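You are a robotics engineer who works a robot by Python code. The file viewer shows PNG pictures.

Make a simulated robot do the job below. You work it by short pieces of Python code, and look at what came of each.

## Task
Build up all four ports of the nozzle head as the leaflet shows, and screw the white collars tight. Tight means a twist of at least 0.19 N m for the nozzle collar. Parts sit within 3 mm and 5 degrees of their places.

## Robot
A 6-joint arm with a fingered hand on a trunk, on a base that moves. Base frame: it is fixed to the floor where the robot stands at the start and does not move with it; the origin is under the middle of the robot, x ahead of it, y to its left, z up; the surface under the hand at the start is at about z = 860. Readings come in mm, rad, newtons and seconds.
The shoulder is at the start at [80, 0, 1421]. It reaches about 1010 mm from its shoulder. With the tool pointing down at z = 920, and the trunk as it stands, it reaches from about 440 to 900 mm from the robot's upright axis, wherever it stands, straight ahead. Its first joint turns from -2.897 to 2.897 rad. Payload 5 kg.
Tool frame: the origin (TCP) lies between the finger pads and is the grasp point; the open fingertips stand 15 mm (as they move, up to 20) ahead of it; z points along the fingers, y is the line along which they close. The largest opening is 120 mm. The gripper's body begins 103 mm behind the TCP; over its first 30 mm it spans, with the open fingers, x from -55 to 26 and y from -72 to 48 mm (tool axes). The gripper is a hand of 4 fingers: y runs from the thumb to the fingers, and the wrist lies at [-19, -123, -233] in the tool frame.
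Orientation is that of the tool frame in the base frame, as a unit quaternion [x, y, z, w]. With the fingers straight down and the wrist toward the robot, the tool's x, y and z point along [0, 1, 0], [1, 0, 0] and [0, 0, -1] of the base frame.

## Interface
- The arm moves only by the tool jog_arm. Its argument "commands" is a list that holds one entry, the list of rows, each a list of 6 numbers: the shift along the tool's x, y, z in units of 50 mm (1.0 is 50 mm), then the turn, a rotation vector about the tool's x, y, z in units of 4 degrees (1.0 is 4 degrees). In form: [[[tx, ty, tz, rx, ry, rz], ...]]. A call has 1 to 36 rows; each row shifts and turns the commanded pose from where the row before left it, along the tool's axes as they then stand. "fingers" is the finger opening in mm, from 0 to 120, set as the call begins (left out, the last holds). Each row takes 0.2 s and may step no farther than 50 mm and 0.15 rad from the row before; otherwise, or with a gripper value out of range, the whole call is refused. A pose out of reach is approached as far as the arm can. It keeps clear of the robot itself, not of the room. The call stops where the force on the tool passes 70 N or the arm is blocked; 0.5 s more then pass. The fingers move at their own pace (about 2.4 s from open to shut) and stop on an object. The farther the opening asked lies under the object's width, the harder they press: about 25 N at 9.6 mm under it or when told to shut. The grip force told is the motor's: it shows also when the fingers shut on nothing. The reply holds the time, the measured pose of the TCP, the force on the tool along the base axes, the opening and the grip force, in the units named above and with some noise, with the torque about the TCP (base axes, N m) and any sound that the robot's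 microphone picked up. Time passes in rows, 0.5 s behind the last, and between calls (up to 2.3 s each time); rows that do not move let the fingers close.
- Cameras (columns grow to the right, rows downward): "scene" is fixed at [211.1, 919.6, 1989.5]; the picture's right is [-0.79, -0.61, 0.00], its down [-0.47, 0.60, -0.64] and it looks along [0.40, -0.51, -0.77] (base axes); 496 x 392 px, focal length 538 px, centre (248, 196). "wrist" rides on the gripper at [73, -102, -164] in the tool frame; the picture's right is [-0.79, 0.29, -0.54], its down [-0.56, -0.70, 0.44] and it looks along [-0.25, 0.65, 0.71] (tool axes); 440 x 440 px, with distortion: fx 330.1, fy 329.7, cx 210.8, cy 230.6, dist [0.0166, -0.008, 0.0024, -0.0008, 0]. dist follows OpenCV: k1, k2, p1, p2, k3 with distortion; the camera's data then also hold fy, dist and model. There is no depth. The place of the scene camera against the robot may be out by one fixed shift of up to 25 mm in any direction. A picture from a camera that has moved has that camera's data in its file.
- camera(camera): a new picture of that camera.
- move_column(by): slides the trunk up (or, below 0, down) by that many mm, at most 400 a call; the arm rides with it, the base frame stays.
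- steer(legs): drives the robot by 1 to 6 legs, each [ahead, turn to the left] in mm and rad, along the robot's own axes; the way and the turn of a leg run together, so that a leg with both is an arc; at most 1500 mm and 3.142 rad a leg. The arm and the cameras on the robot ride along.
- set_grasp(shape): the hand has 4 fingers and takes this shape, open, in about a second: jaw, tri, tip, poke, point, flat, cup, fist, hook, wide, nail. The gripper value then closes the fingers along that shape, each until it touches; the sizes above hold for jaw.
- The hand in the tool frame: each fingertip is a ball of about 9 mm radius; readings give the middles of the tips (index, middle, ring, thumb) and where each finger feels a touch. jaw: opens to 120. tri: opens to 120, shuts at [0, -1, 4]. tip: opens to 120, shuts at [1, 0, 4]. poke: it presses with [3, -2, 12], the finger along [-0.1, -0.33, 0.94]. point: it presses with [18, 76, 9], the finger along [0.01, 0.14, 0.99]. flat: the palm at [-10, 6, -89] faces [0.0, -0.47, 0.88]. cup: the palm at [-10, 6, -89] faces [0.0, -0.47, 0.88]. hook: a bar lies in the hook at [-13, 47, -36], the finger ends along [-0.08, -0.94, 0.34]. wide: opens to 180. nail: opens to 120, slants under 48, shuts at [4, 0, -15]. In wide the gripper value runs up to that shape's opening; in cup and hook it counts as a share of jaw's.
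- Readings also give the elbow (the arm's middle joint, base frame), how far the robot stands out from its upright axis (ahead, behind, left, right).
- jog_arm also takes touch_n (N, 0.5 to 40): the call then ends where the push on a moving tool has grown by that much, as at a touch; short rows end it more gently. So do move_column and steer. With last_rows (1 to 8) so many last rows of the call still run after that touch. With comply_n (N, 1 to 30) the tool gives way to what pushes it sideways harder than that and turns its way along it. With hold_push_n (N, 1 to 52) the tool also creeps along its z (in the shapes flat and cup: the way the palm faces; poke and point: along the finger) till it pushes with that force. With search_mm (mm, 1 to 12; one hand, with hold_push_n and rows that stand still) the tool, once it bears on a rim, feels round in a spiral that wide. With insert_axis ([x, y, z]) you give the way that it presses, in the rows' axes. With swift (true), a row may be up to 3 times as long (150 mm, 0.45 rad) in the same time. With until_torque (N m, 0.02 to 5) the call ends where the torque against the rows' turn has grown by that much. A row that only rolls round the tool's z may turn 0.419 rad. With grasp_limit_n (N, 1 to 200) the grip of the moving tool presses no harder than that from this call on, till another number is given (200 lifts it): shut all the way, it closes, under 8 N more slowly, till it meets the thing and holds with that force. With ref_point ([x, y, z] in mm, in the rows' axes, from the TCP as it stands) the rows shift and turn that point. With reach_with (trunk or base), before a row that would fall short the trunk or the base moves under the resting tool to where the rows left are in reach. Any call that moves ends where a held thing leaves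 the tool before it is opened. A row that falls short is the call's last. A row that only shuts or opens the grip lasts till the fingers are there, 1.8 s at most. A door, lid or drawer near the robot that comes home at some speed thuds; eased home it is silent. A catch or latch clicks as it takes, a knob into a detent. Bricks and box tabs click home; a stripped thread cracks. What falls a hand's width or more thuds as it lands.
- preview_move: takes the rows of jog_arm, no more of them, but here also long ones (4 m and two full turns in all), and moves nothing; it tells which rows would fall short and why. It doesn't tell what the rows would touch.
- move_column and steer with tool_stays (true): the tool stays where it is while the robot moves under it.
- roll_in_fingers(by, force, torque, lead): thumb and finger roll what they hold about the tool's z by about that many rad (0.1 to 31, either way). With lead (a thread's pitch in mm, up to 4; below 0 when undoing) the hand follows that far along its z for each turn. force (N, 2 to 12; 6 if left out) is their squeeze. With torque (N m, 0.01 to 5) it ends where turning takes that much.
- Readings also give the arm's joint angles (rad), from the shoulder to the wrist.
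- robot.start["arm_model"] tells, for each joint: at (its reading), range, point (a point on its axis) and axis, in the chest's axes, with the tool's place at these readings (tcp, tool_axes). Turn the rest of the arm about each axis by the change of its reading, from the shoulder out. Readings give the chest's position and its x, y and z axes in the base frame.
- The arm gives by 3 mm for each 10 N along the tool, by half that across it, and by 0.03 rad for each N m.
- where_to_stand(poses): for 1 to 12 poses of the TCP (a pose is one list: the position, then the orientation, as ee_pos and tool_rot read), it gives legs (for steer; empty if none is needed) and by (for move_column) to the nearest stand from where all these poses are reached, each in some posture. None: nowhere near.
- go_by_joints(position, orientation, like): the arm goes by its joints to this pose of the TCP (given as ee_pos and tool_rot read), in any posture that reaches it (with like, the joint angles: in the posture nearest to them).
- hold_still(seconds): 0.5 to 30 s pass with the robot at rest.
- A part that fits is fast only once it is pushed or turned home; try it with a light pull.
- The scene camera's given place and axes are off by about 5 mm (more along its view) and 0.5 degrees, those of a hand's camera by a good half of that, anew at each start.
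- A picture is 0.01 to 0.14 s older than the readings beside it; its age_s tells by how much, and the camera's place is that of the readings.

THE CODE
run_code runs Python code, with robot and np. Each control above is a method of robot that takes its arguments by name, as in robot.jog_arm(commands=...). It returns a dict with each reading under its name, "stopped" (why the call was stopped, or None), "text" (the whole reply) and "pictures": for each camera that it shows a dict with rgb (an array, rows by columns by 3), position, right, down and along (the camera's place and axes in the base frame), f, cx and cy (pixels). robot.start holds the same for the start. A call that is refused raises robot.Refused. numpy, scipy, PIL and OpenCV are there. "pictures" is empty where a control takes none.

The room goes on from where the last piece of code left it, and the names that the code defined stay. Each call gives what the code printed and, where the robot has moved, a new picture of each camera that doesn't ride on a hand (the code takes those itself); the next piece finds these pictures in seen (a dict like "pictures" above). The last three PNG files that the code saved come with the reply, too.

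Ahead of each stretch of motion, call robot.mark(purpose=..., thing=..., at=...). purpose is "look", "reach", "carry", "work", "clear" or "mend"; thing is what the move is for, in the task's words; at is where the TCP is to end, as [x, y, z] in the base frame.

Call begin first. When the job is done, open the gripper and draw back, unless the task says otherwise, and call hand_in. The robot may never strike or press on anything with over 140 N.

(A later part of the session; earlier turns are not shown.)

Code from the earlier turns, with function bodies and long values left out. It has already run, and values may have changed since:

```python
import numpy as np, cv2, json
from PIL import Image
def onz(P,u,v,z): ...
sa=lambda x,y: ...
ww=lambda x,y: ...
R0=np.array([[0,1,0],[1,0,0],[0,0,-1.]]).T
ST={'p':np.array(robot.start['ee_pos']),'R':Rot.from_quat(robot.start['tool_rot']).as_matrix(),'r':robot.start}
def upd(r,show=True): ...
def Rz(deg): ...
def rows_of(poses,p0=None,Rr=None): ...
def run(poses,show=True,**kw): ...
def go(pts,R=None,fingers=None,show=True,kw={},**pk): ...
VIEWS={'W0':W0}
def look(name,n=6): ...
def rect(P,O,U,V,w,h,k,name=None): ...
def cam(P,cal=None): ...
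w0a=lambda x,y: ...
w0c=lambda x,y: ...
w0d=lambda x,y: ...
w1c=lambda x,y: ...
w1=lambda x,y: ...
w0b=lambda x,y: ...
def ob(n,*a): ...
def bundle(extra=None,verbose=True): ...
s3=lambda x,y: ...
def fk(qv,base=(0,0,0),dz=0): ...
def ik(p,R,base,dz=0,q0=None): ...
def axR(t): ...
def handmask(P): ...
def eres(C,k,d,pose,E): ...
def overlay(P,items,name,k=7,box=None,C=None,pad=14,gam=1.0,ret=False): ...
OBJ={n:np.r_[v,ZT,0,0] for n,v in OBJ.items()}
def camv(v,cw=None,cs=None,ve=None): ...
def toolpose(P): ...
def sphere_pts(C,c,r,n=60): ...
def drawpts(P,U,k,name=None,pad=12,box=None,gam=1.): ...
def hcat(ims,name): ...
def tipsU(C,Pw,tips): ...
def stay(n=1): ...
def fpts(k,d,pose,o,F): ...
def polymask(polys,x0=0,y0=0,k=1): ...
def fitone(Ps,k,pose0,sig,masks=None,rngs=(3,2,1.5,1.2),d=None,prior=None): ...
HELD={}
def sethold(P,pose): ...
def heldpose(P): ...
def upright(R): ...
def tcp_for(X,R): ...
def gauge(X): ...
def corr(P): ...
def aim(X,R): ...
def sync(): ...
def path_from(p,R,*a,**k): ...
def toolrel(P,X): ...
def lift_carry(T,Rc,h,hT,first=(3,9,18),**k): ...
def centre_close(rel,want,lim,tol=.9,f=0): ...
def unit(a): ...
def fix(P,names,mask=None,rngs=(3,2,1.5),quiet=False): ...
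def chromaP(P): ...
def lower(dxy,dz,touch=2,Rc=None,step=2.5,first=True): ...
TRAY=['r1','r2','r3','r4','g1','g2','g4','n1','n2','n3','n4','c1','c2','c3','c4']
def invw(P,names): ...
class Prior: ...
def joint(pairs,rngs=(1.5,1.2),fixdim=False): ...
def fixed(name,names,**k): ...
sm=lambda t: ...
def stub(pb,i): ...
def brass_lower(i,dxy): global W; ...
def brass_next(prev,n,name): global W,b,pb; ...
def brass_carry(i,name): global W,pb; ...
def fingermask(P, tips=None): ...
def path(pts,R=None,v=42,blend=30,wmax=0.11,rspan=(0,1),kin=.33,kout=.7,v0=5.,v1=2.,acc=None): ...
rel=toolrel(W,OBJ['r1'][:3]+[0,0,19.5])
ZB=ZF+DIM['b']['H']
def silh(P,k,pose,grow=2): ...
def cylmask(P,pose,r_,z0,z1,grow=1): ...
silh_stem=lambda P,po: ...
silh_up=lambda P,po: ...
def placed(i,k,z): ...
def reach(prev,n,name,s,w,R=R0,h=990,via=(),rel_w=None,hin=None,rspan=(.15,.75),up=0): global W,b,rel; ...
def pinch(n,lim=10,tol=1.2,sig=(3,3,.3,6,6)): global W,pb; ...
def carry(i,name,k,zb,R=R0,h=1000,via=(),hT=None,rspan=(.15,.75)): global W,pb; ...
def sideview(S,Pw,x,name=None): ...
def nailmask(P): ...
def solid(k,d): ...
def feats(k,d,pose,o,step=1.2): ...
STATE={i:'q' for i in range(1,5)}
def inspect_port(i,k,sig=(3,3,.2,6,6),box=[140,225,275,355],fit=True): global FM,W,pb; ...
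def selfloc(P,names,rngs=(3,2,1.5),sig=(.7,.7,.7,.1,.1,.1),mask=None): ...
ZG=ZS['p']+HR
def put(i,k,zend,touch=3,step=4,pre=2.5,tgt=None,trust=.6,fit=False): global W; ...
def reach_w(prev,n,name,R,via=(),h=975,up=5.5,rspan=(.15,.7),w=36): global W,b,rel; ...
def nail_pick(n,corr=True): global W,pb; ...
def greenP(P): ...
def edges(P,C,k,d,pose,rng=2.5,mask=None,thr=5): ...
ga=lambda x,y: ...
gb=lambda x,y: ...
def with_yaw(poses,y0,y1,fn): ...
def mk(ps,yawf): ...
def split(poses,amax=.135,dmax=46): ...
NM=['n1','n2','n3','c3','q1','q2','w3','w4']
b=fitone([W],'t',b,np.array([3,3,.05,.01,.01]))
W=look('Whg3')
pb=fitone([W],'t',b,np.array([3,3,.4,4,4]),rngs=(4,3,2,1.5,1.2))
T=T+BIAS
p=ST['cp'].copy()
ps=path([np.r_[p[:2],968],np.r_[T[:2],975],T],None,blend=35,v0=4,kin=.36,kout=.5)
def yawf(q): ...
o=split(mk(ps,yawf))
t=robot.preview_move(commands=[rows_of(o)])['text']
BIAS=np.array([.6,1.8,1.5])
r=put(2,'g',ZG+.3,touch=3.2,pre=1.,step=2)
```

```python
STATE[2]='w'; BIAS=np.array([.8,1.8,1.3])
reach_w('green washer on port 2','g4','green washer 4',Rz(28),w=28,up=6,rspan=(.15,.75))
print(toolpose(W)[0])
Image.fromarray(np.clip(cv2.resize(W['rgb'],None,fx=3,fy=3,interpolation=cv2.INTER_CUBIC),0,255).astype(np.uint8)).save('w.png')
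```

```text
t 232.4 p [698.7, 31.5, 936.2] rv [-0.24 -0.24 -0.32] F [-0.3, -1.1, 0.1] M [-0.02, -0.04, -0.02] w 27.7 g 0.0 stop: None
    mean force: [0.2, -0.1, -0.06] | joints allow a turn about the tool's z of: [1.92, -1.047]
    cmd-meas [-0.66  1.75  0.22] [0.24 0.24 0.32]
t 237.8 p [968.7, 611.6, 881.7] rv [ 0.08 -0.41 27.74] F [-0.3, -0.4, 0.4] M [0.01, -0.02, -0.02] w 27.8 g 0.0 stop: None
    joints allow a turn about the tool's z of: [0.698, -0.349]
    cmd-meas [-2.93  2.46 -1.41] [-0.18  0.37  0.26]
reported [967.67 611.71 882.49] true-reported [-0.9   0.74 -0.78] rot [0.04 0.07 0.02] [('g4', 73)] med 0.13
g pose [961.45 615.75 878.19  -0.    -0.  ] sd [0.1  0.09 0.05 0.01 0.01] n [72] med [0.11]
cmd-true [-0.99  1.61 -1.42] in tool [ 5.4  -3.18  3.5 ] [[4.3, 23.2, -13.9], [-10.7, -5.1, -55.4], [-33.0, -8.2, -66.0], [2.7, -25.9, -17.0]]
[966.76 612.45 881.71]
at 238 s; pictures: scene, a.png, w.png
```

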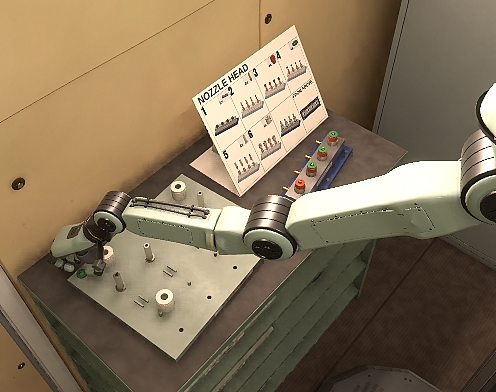

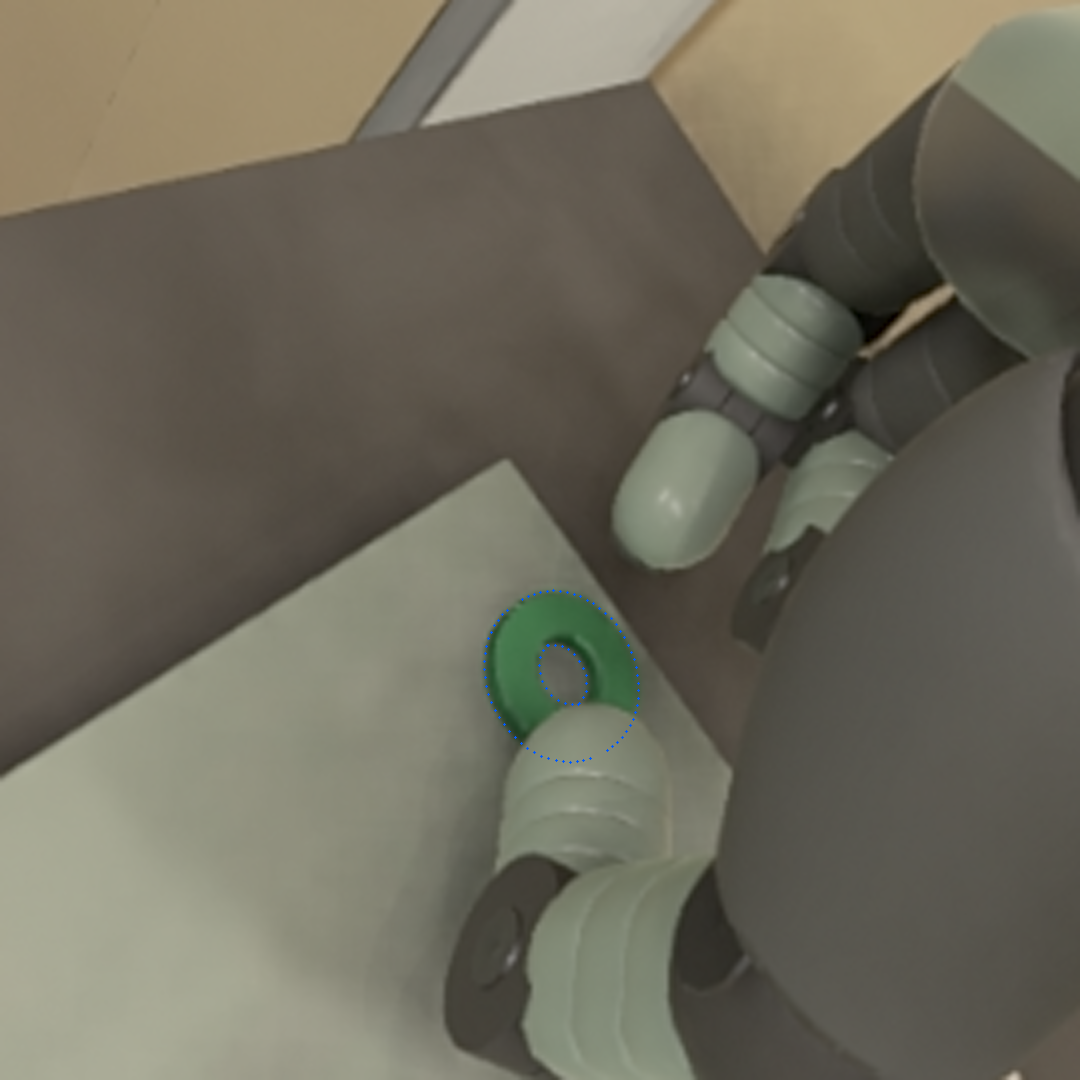

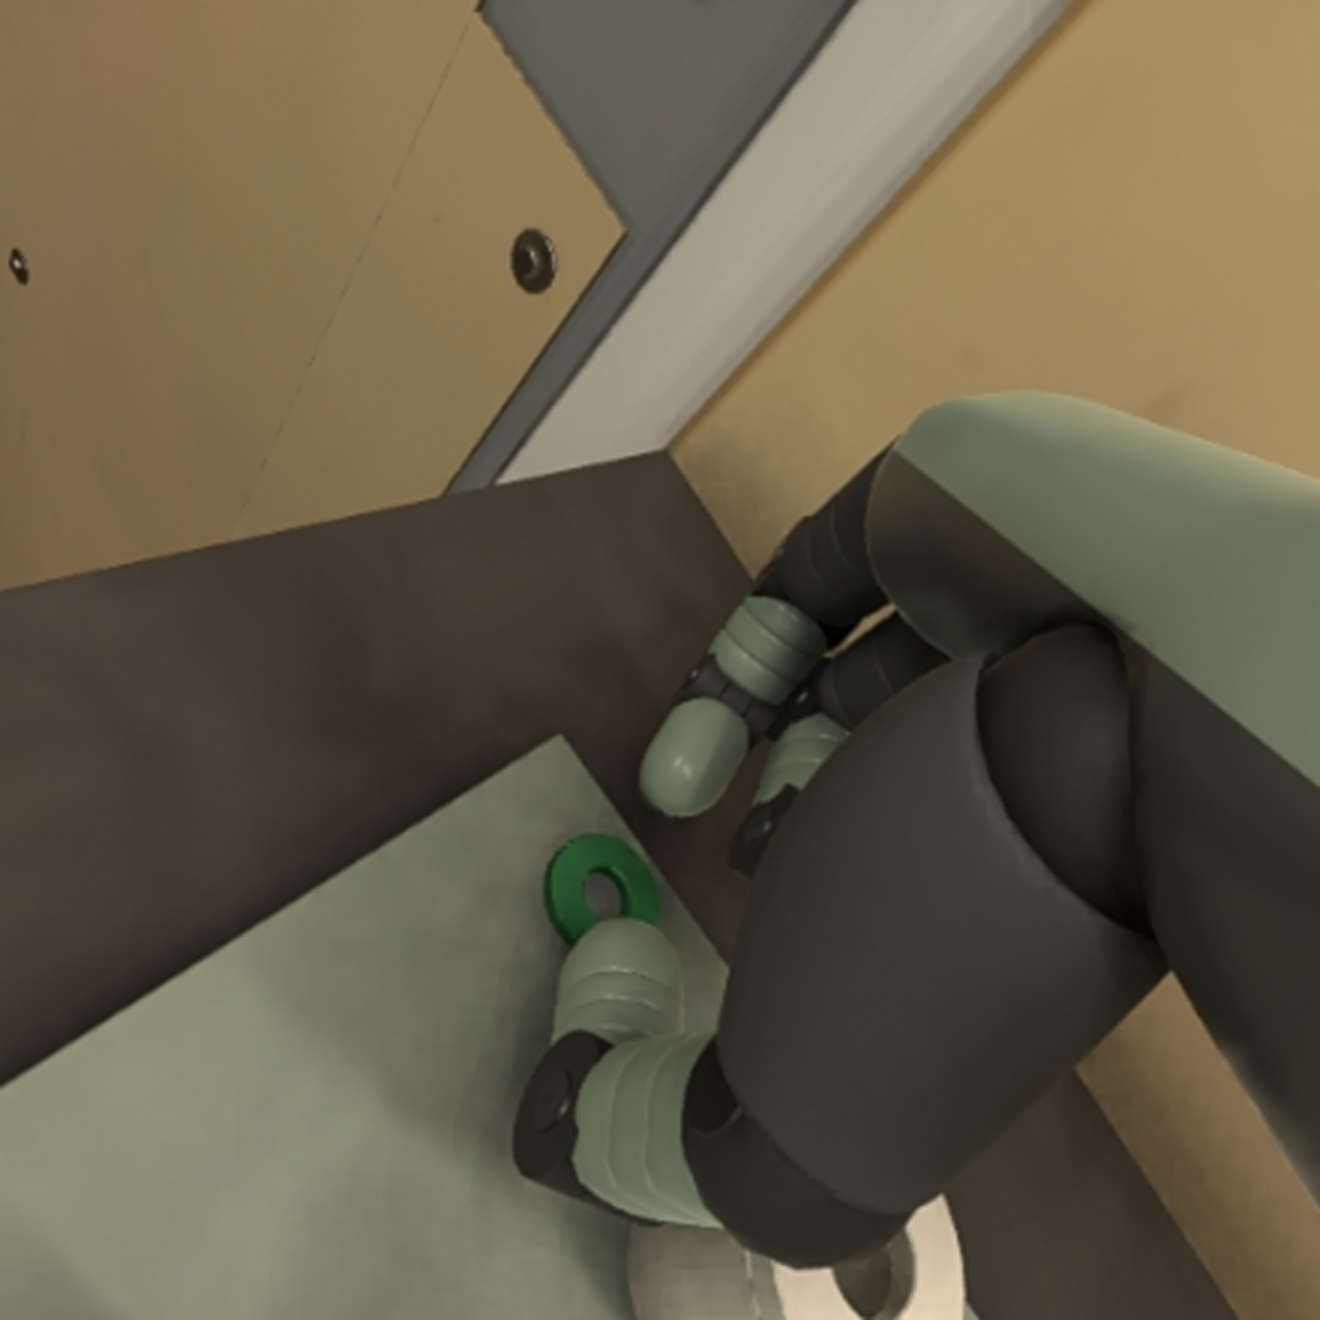

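```python
for uv in [(560,735),(640,845),(727,965)]:
    X=onz(cam(W),uv[0]/3-.5,uv[1]/3-.5,878.2); print(X,toolrel(W,X))
print(rel)
```

```text
[976.66 648.03 878.2 ] [26.85 25.32  3.71]
[977.93 619.29 878.2 ] [ 0.84 13.05  3.62]
[979.28 588.56 878.2 ] [-26.97  -0.1    3.51]
[ 5.4  -3.18  3.5 ]
at 238 s; pictures: none, as the robot has not moved
```

```python
R=ST['cR']; p=ST['cp'].copy(); d=R@np.r_[rel[:2]-[4.3,.5],0]; h=rel[2]+5.2; print(d,h)
pts=[p+d*f+[0,0,-z] for f,z in [(.5,1.2),(.9,2.8),(1,4.8),(1,h-2),(1,h-.8),(1,h+.3),(1,h+1.3),(1,h+2.3),(1,h+3.3),(1,h+4.3)]]
r=run([(q,R) for q in pts],touch_n=3)
assert r['stopped']
ST['cp']=np.r_[(p+d)[:2],ST['p'][2]-1.5]
W=look('Wg4b'); W['mask']=nailmask(W); fix(W,['g4'])
b=fitone([W],'t',b,np.array([3,3,.05,.01,.01])); print(toolrel(W,b[:3]),r['fingertips'])
overlay(W,[('t',b)],'a.png',7,[120,210,290,380],gam=.6)
```

```text
[-3.77 -0.76  0.  ] 8.695807074936631
t 239.9 p [962.9, 609.4, 872.6] rv [ 0.16 -0.33 27.58] F [-1.0, 0.0, 0.8] M [0.0, 0.02, 0.0] w 28.8 g 0.0 stop: stopped in row 8: the force on the tool changed by as much as was asked; the commanded pose now lies on the row's line, as far along as the tool got
    touch: [[8.2, 17.8, -5.4], -, -, -] | joints allow a turn about the tool's z of: [0.698, -0.349] | stopped in row 8: the force on the tool changed by as much as was asked; the commanded pose now lies on the row's line, as far along as the tool got
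    cmd-meas [-0.9   3.9  -5.31] [-0.24  0.28  0.42]
reported [964.32 609.07 872.28] true-reported [-0.08  1.55 -0.12] rot [0.07 0.01 0.05] [('g4', 75)] med 0.34
t pose [961.48 615.43 878.19   0.    -0.  ] sd [0.09 0.08 0.05 0.01 0.01] n [79] med [0.1]
[ 5.54 -0.15 -6.03] [[4.1, 23.5, -15.1], [-10.7, -5.1, -55.4], [-33.0, -8.2, -66.0], [2.7, -25.9, -17.0]]
at 240 s; pictures: scene, a.png
```

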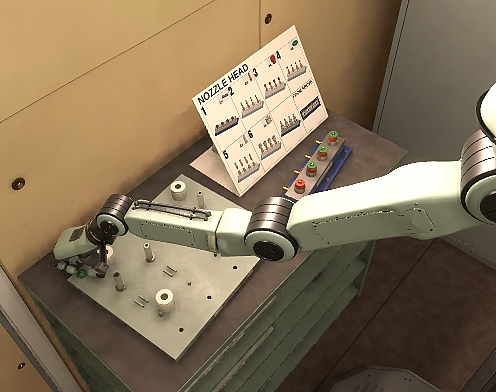

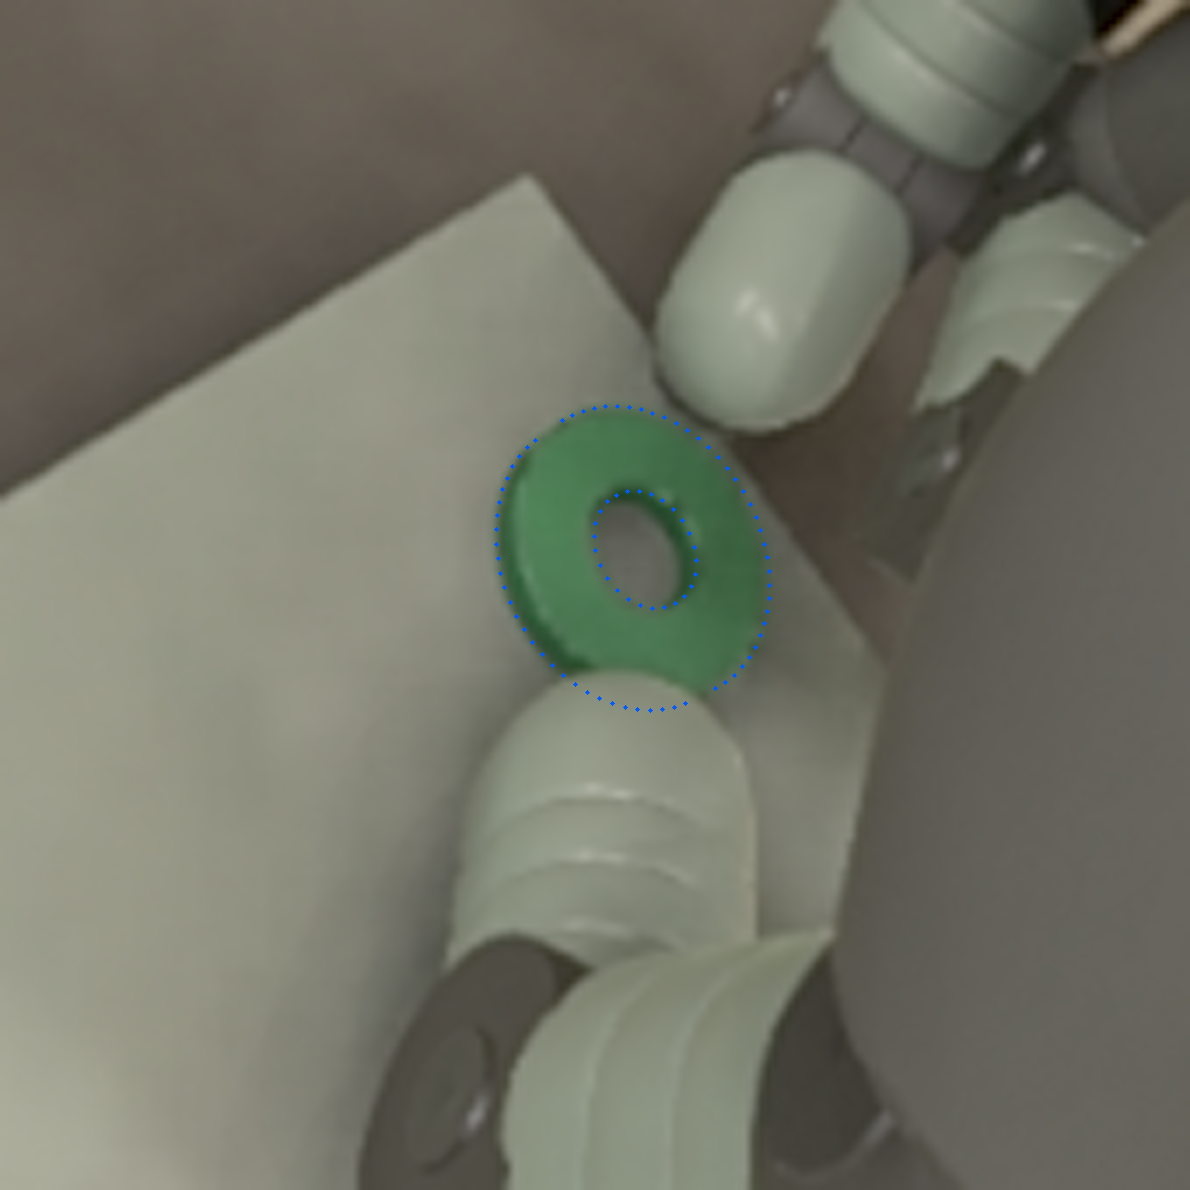

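```python
r=run(stay(1),fingers=0,grasp_limit_n=5,hold_push_n=3); ST['cp'][2]=ST['p'][2]-1.8
W=look('Whg4'); W['mask']=nailmask(W)
pb=fitone([W],'t',b,np.array([3,3,.6,4,4]),rngs=(6,4,3,2,1.5,1.2)); sethold(W,pb); print(r['fingertips'])
overlay(W,[('t',pb)],'b.png',7,[150,220,290,370],gam=.7)
```

```text
t 241.6 p [963.2, 609.2, 872.5] rv [ 0.16 -0.49 27.58] F [-1.2, -1.5, 3.0] M [-0.04, -0.01, -0.01] w 17.7 g 4.9 stop: None
    touch: [[3.0, 10.1, -9.2], -, -, [0.6, -13.6, -7.1]] | joints allow a turn about the tool's z of: [0.698, -0.349]
    cmd-meas [-1.2  4.1 -1.4] [-0.27  0.43  0.42]
t pose [959.16 612.86 878.12   1.01  -0.88] sd [0.48 0.11 0.57 1.73 1.11] n [51] med [0.1]
held [ 6.05 -2.95 -5.89] axis deg [-0.57 -0.71]
[[4.9, 15.4, -14.5], [-10.8, -3.4, -66.3], [-32.7, -6.9, -74.1], [3.1, -20.2, -17.2]]
at 242 s; pictures: scene, b.png
```

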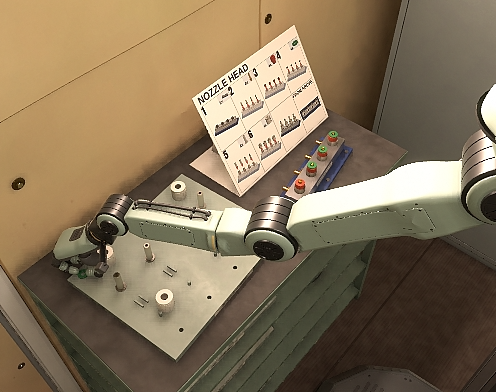

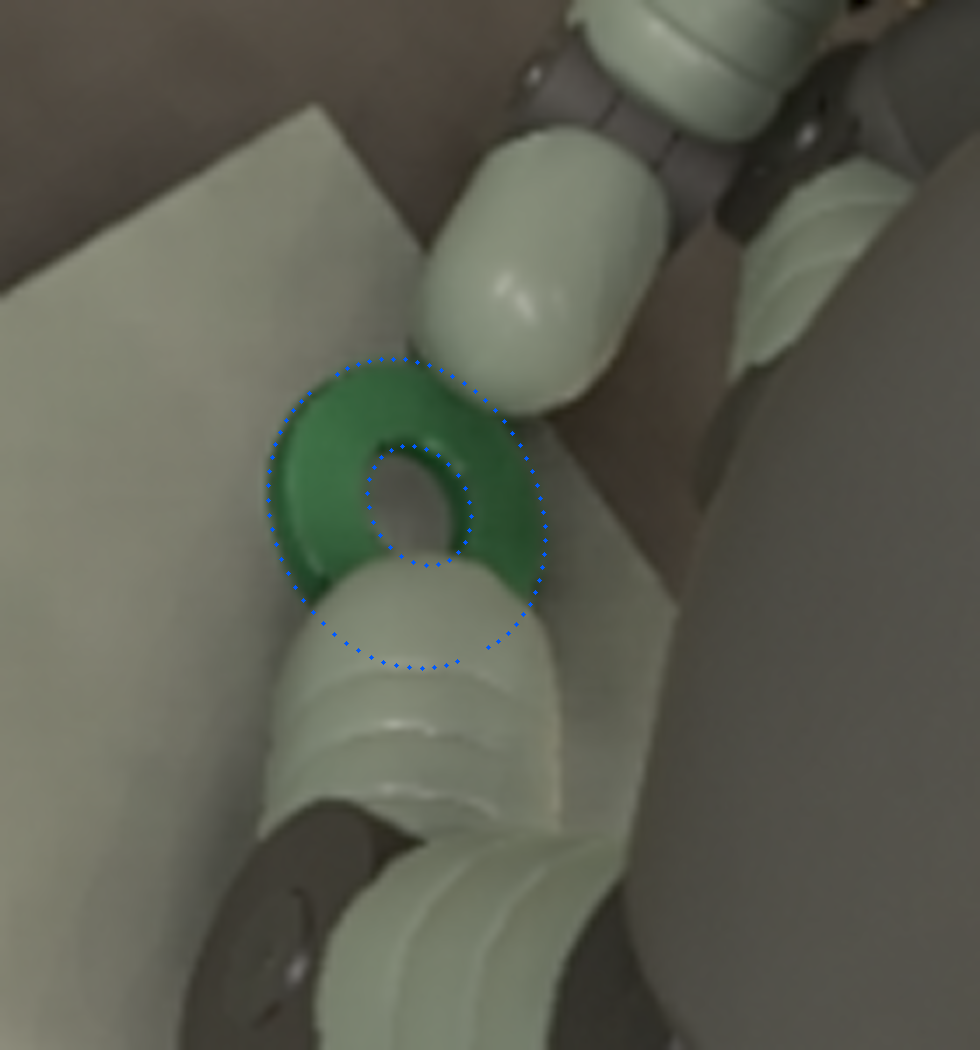

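```python
HELD['a']=unit([0,0,-1]); HELD['p']=HELD['p']+[.2,-.8,.3]
BIAS=np.array([.7,1.9,0])
carry(1,'green washer 4','g',ZB+4,h=972,hT=975,rspan=(.2,.75))
```

```text
t 246.9 p [688.1, 96.1, 942.8] rv [-0.16 -0.32  0.  ] F [0.0, 0.4, -0.2] M [-0.01, -0.01, 0.01] w 16.7 g 5.3 stop: None
    touch: [[3.1, 9.5, -7.5], -, -, [0.6, -13.3, -7.3]] | joints allow a turn about the tool's z of: [1.745, -0.873]
    cmd-meas [1.   2.2  1.78] [0.16 0.32 0.  ]
reported [688.13  95.55 943.39] true-reported [-0.43  0.73 -0.34] rot [0.05 0.02 0.03] [('q1', 92), ('n1', 120), ('c3', 121)] med 0.11
g pose [684.43 102.61 948.59  -2.74  -0.49] sd [0.2  0.14 0.2  1.69 1.85] n [46] med [0.16]
held [ 6.31 -3.22 -5.58] axis deg [ 2.53 -0.02]
off [-0.22 -0.04] cmd-true [1.4  2.01 1.52]
at 247 s; pictures: scene, a.png
```

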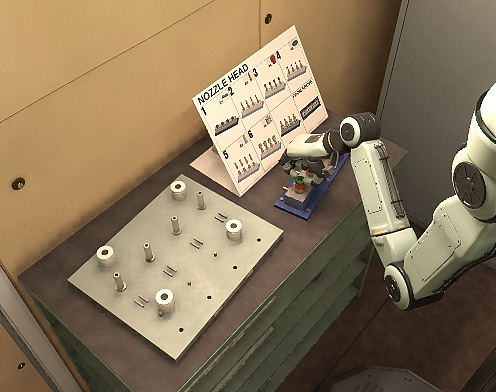

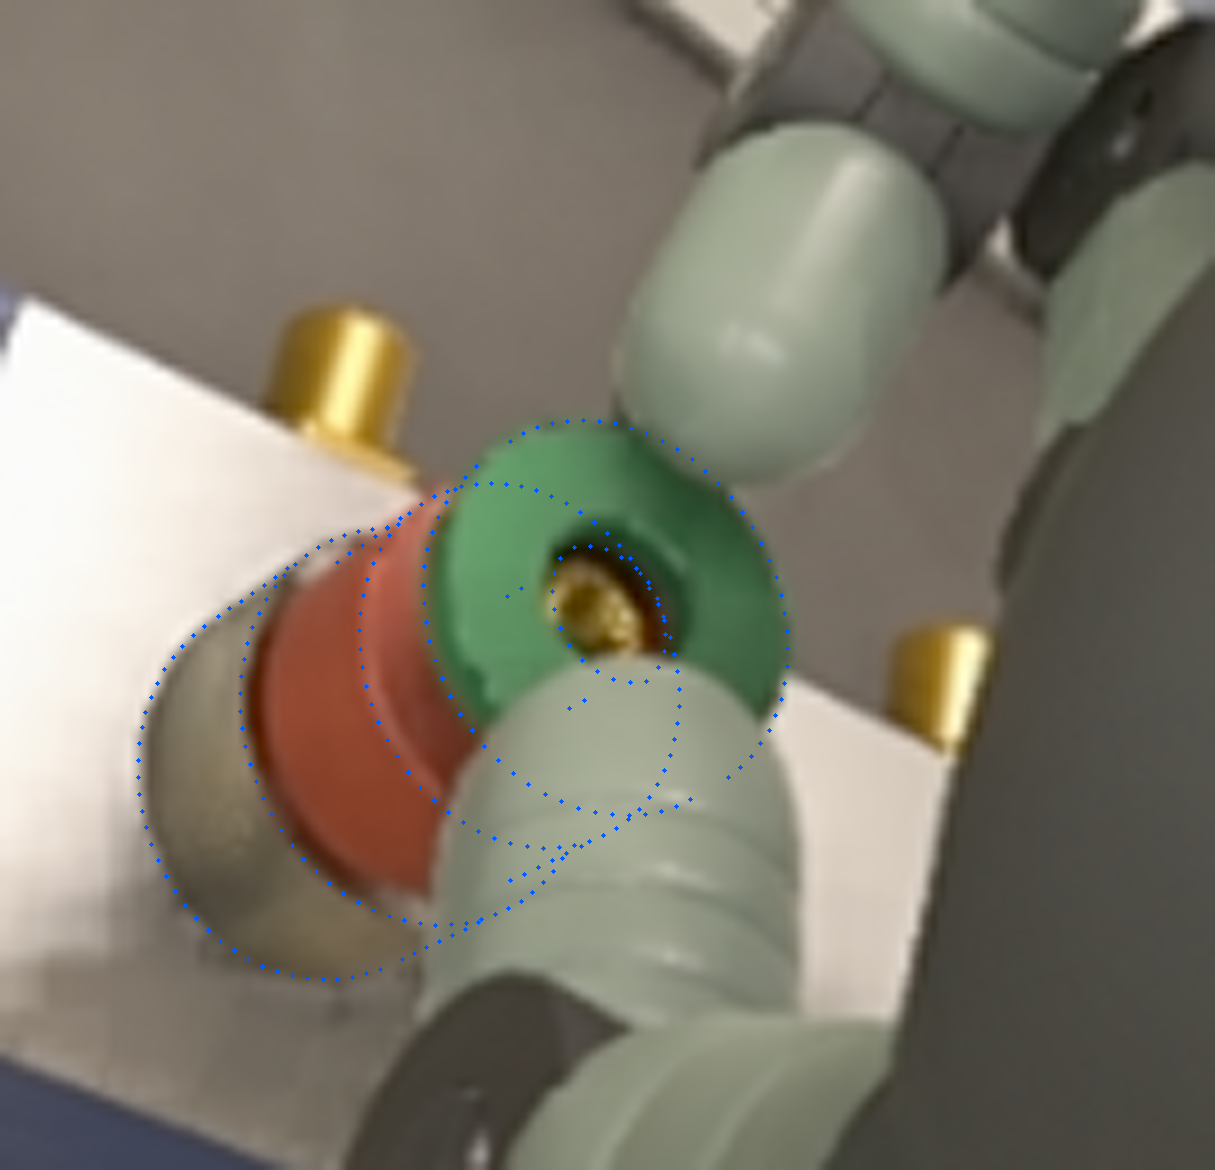

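```python
BIAS=np.array([1.2,2.0,1.5])
r=put(1,'g',ZG+.2,touch=3.2,pre=1.5,step=2)
```

```text
dxy [0.1  0.04]
t 248.7 p [687.9, 95.6, 935.0] rv [-0.16 -0.32  0.  ] F [-0.4, -0.1, 2.1] M [0.03, 0.03, 0.04] w 17.1 g 5.7 stop: None
    touch: [[3.6, 9.9, -7.9], -, -, [0.7, -13.6, -7.0]] | joints allow a turn about the tool's z of: [1.745, -1.047]
    cmd-meas [1.3  2.73 0.55] [0.16 0.32 0.  ]
reported [688.37  95.7  935.28] true-reported [-0.41  0.19  0.14] rot [ 0.02 -0.    0.05] [('q1', 63), ('n1', 94), ('c3', 97)] med 0.12
[684.69 102.22 940.95  -2.77  -0.56]
off [ 0.04 -0.43] cmd-true [1.24 2.44 0.13]
at 249 s; pictures: scene, a.png
```

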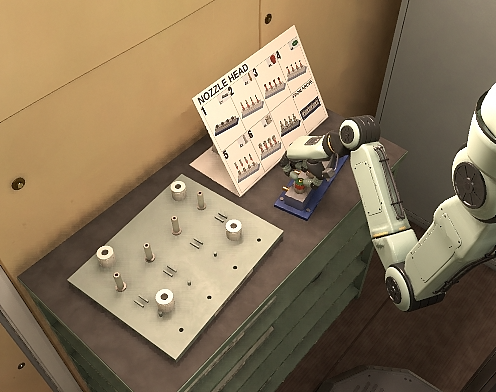

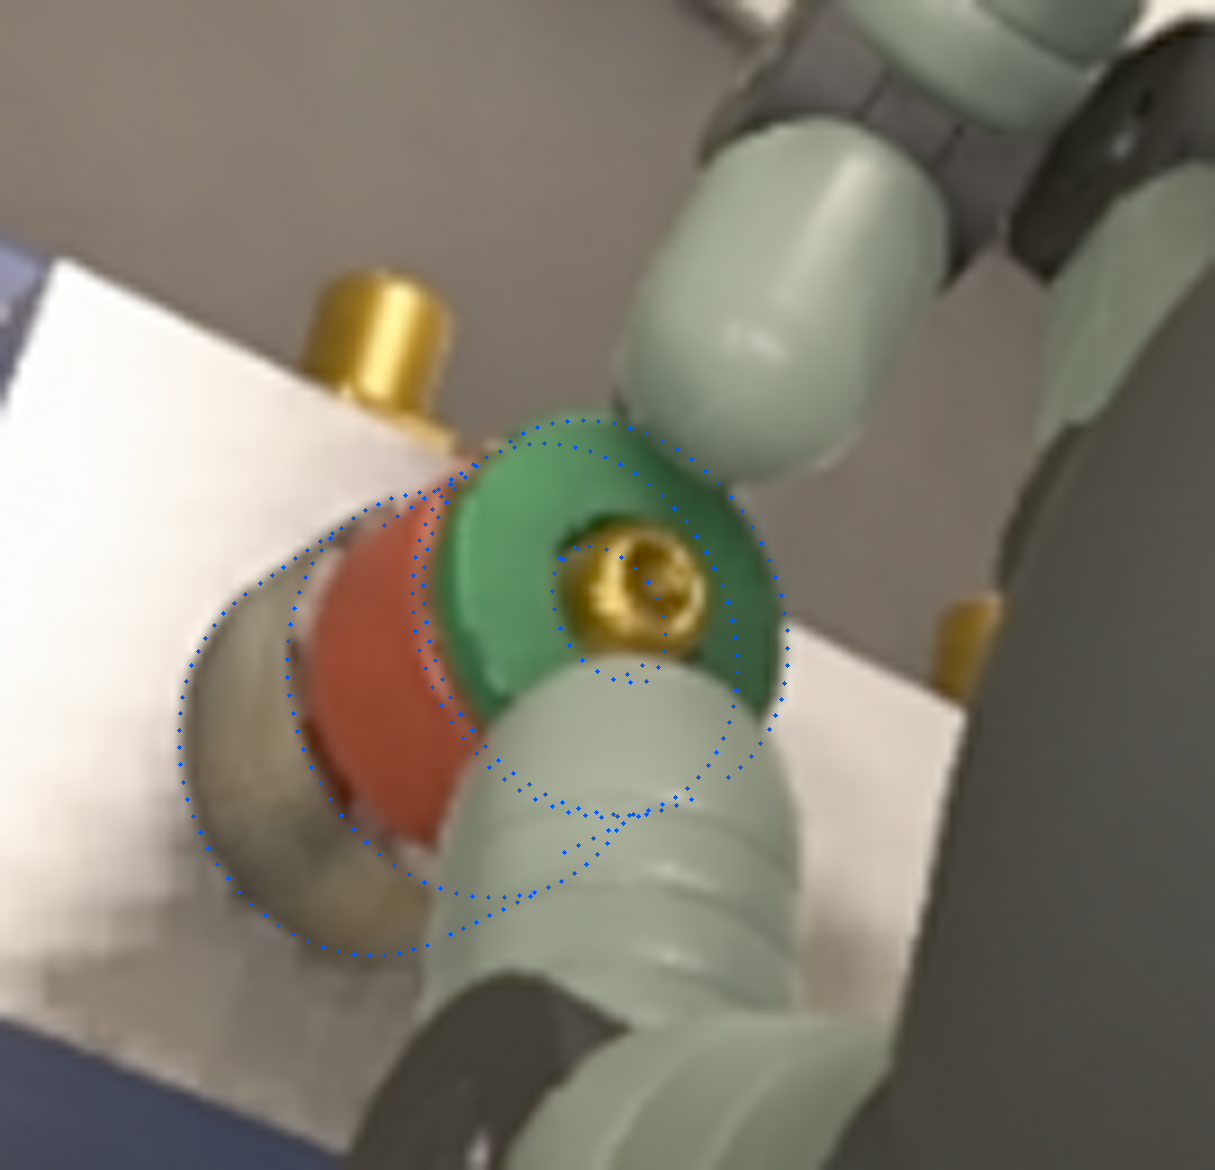

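```python
print([k for k in VIEWS][-24:])
ks=[k for k in VIEWS if k.startswith('Wpg2')]
V=VIEWS[ks[0]]
a=overlay(V,[('q',OBJ['q1'])],None,10,[40,205,140,305],gam=.8,ret=True)
V2=VIEWS['Wn3b']
a2=overlay(V2,[('q',OBJ['q1']),('q',OBJ['q2']),('w',OBJ['w3']),('w',OBJ['w4'])],None,8,[320,15,410,140],gam=.8,ret=True)
hcat([a,a2],'a.png')
```

```text
['Wpr1_59', 'Wg1a', 'Wg1b', 'Wg1c', 'Wg1d', 'Wpg4_66', 'Wpg4_67', 'Wpg4_68', 'Wgg2', 'Whg2', 'Wpg3_73', 'Wpg3_74', 'Wpg3_75', 'Wn3', 'Wn3b', 'Wn3c', 'Whg3', 'Wpg2_81', 'Wpg2_82', 'Wgg4', 'Wg4b', 'Whg4', 'Wpg1_87', 'Wpg1_88']
at 249 s; pictures: a.png
```

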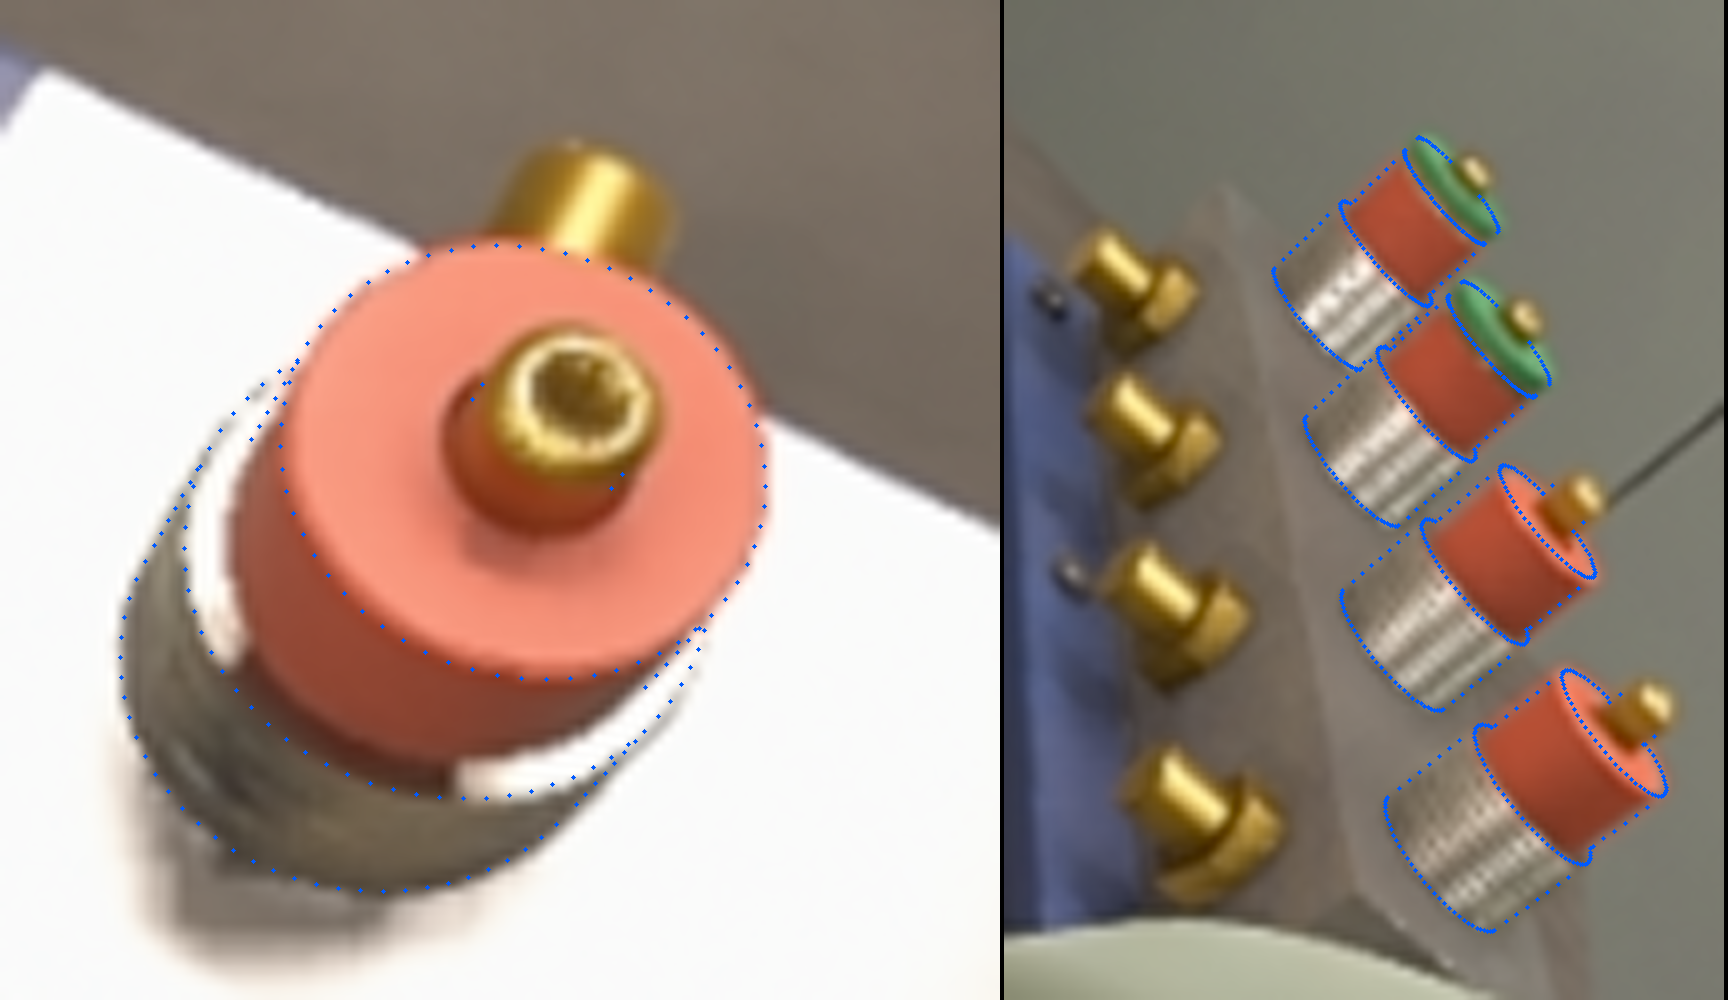

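```python
STATE[1]='w'
robot.mark(purpose='clear',thing='green washer on port 1',at=(ST['cp']+[0,0,45]).tolist())
r=upd(robot.set_grasp(shape='tip')); MASKFN=fingermask
W=look('Ww1'); W['mask']=fingermask(W); fix(W,['w1']+invw(W,TRAY))
overlay(W,[('w',OBJ['w1'])],'b.png',9,[140,225,275,355],gam=.7)
BIAS=np.array([.3,1.8,1.2]); SN=43.5
reach(None,'n1','grey nozzle 1',SN,38,h=985,via=[np.array([790,255,990.])],hin=985)
```

```text
t 249.6 p [689.1, 95.5, 934.2] rv [-0.16 -0.32  0.  ] F [-0.5, 0.5, 0.5] M [-0.01, 0.0, 0.02] w 115.8 g 0.1 stop: None
reported [687.98  96.05 933.97] true-reported [-0.31 -0.11 -0.15] rot [ 0.04 -0.05 -0.08] [('w1', 176), ('n1', 94), ('c3', 86)] med 0.23
t 253.3 p [873.8, 281.1, 925.9] rv [-0.16 -0.32  0.  ] F [0.0, 0.0, -0.3] M [0.01, 0.01, 0.03] w 35.3 g 0.0 stop: None
    joints allow a turn about the tool's z of: [2.269, -1.92]
    cmd-meas [-0.52  3.25  1.19] [0.16 0.32 0.  ]
reported [874.07 282.14 925.55] true-reported [-0.14 -0.49  0.51] rot [-0.05 -0.01  0.01] [('n2', 138), ('c3', 133), ('n1', 117)] med 0.18
n pose [870.64 284.65 878.19   0.    -0.  ] sd [0.1  0.09 0.05 0.01 0.01] n [114] med [0.26]
cmd-true [-0.65  2.71  1.03] in tool [ 3.03 -3.32  4.33]
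at 253 s; pictures: scene, b.png, a.png
```

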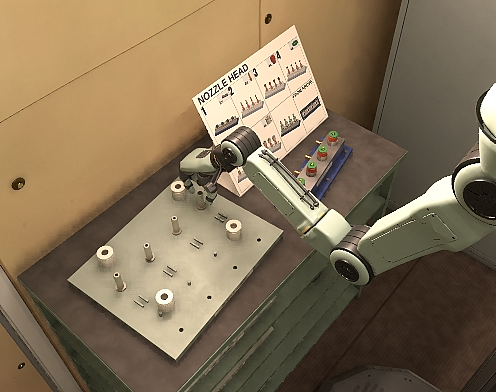

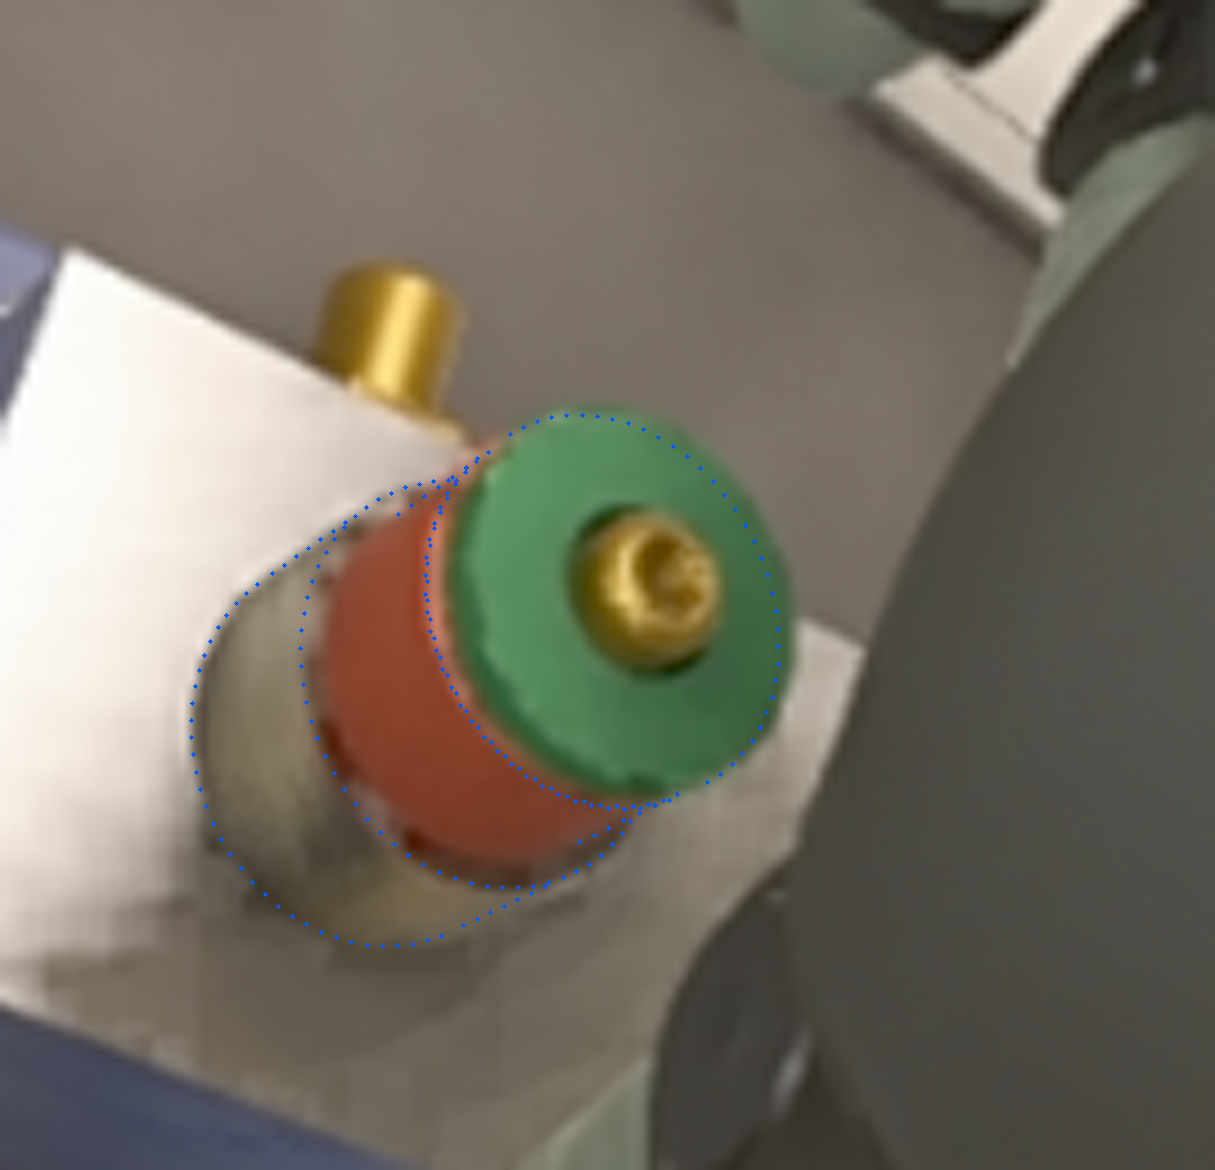

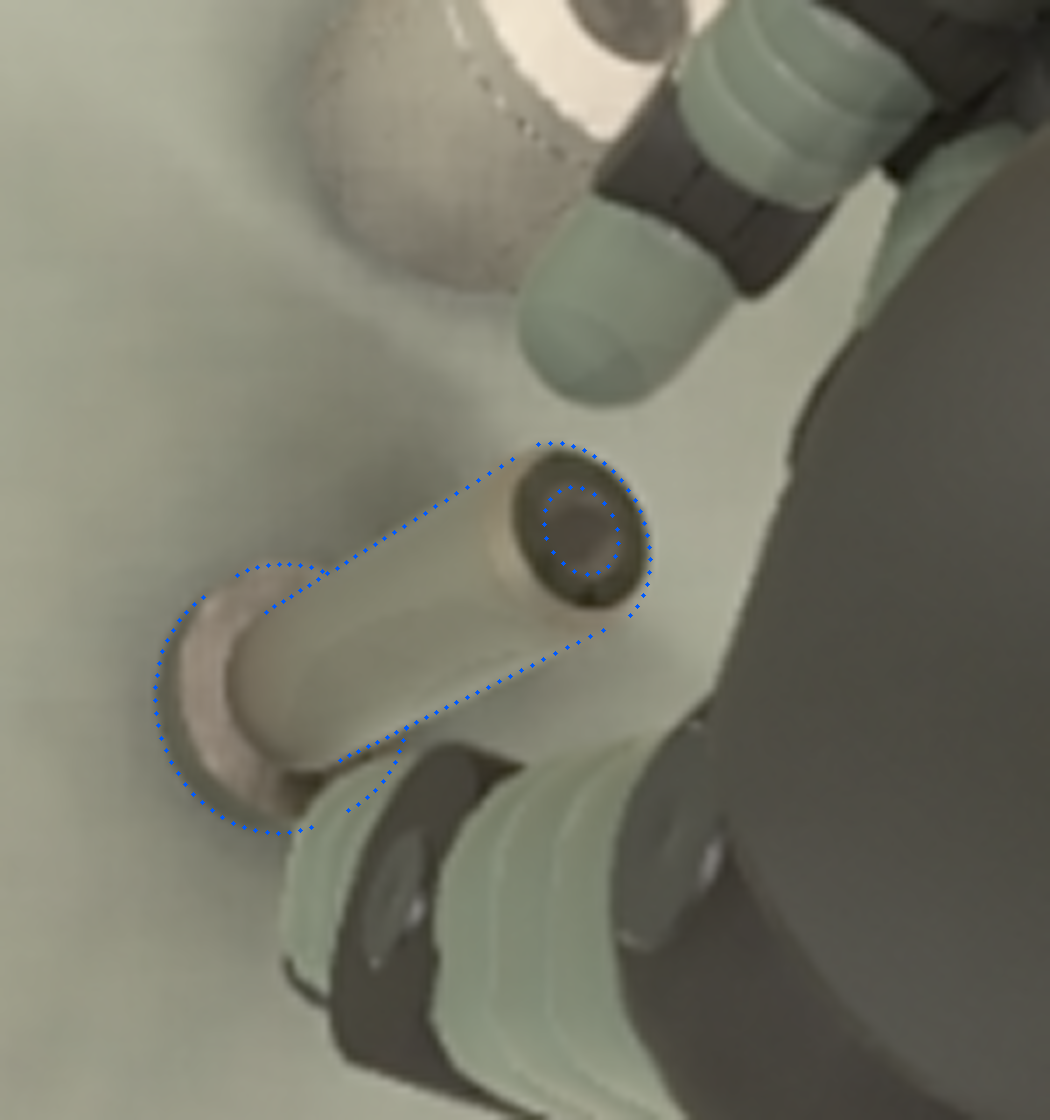

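```python
pinch('n1')
```

```text
t 255.0 p [873.7, 281.0, 925.5] rv [-0.16 -0.32  0.  ] F [-0.1, -0.3, 0.4] M [-0.02, -0.01, 0.0] w 8.2 g 9.5 stop: None
    mean force: [-0.05, -0.05, 0.1] | touch: [[1.5, 6.9, 5.2], -, -, [2.0, -10.0, 4.2]] | joints allow a turn about the tool's z of: [2.269, -1.92]
    cmd-meas [-0.42  3.35  1.59] [0.16 0.32 0.  ]
reported [873.97 282.12 925.16] true-reported [-0.1  -0.47  0.45] rot [-0.05 -0.02  0.  ] [('n2', 139), ('c3', 153)] med 0.18
n pose [870.32 285.09 878.23  -0.13   0.59] sd [0.19 0.16 0.3  0.32 0.37] n [66] med [0.15]
held [ 3.69 -3.91 47.33] axis deg [-0.16  1.03]
at 255 s; pictures: scene, a.png
```

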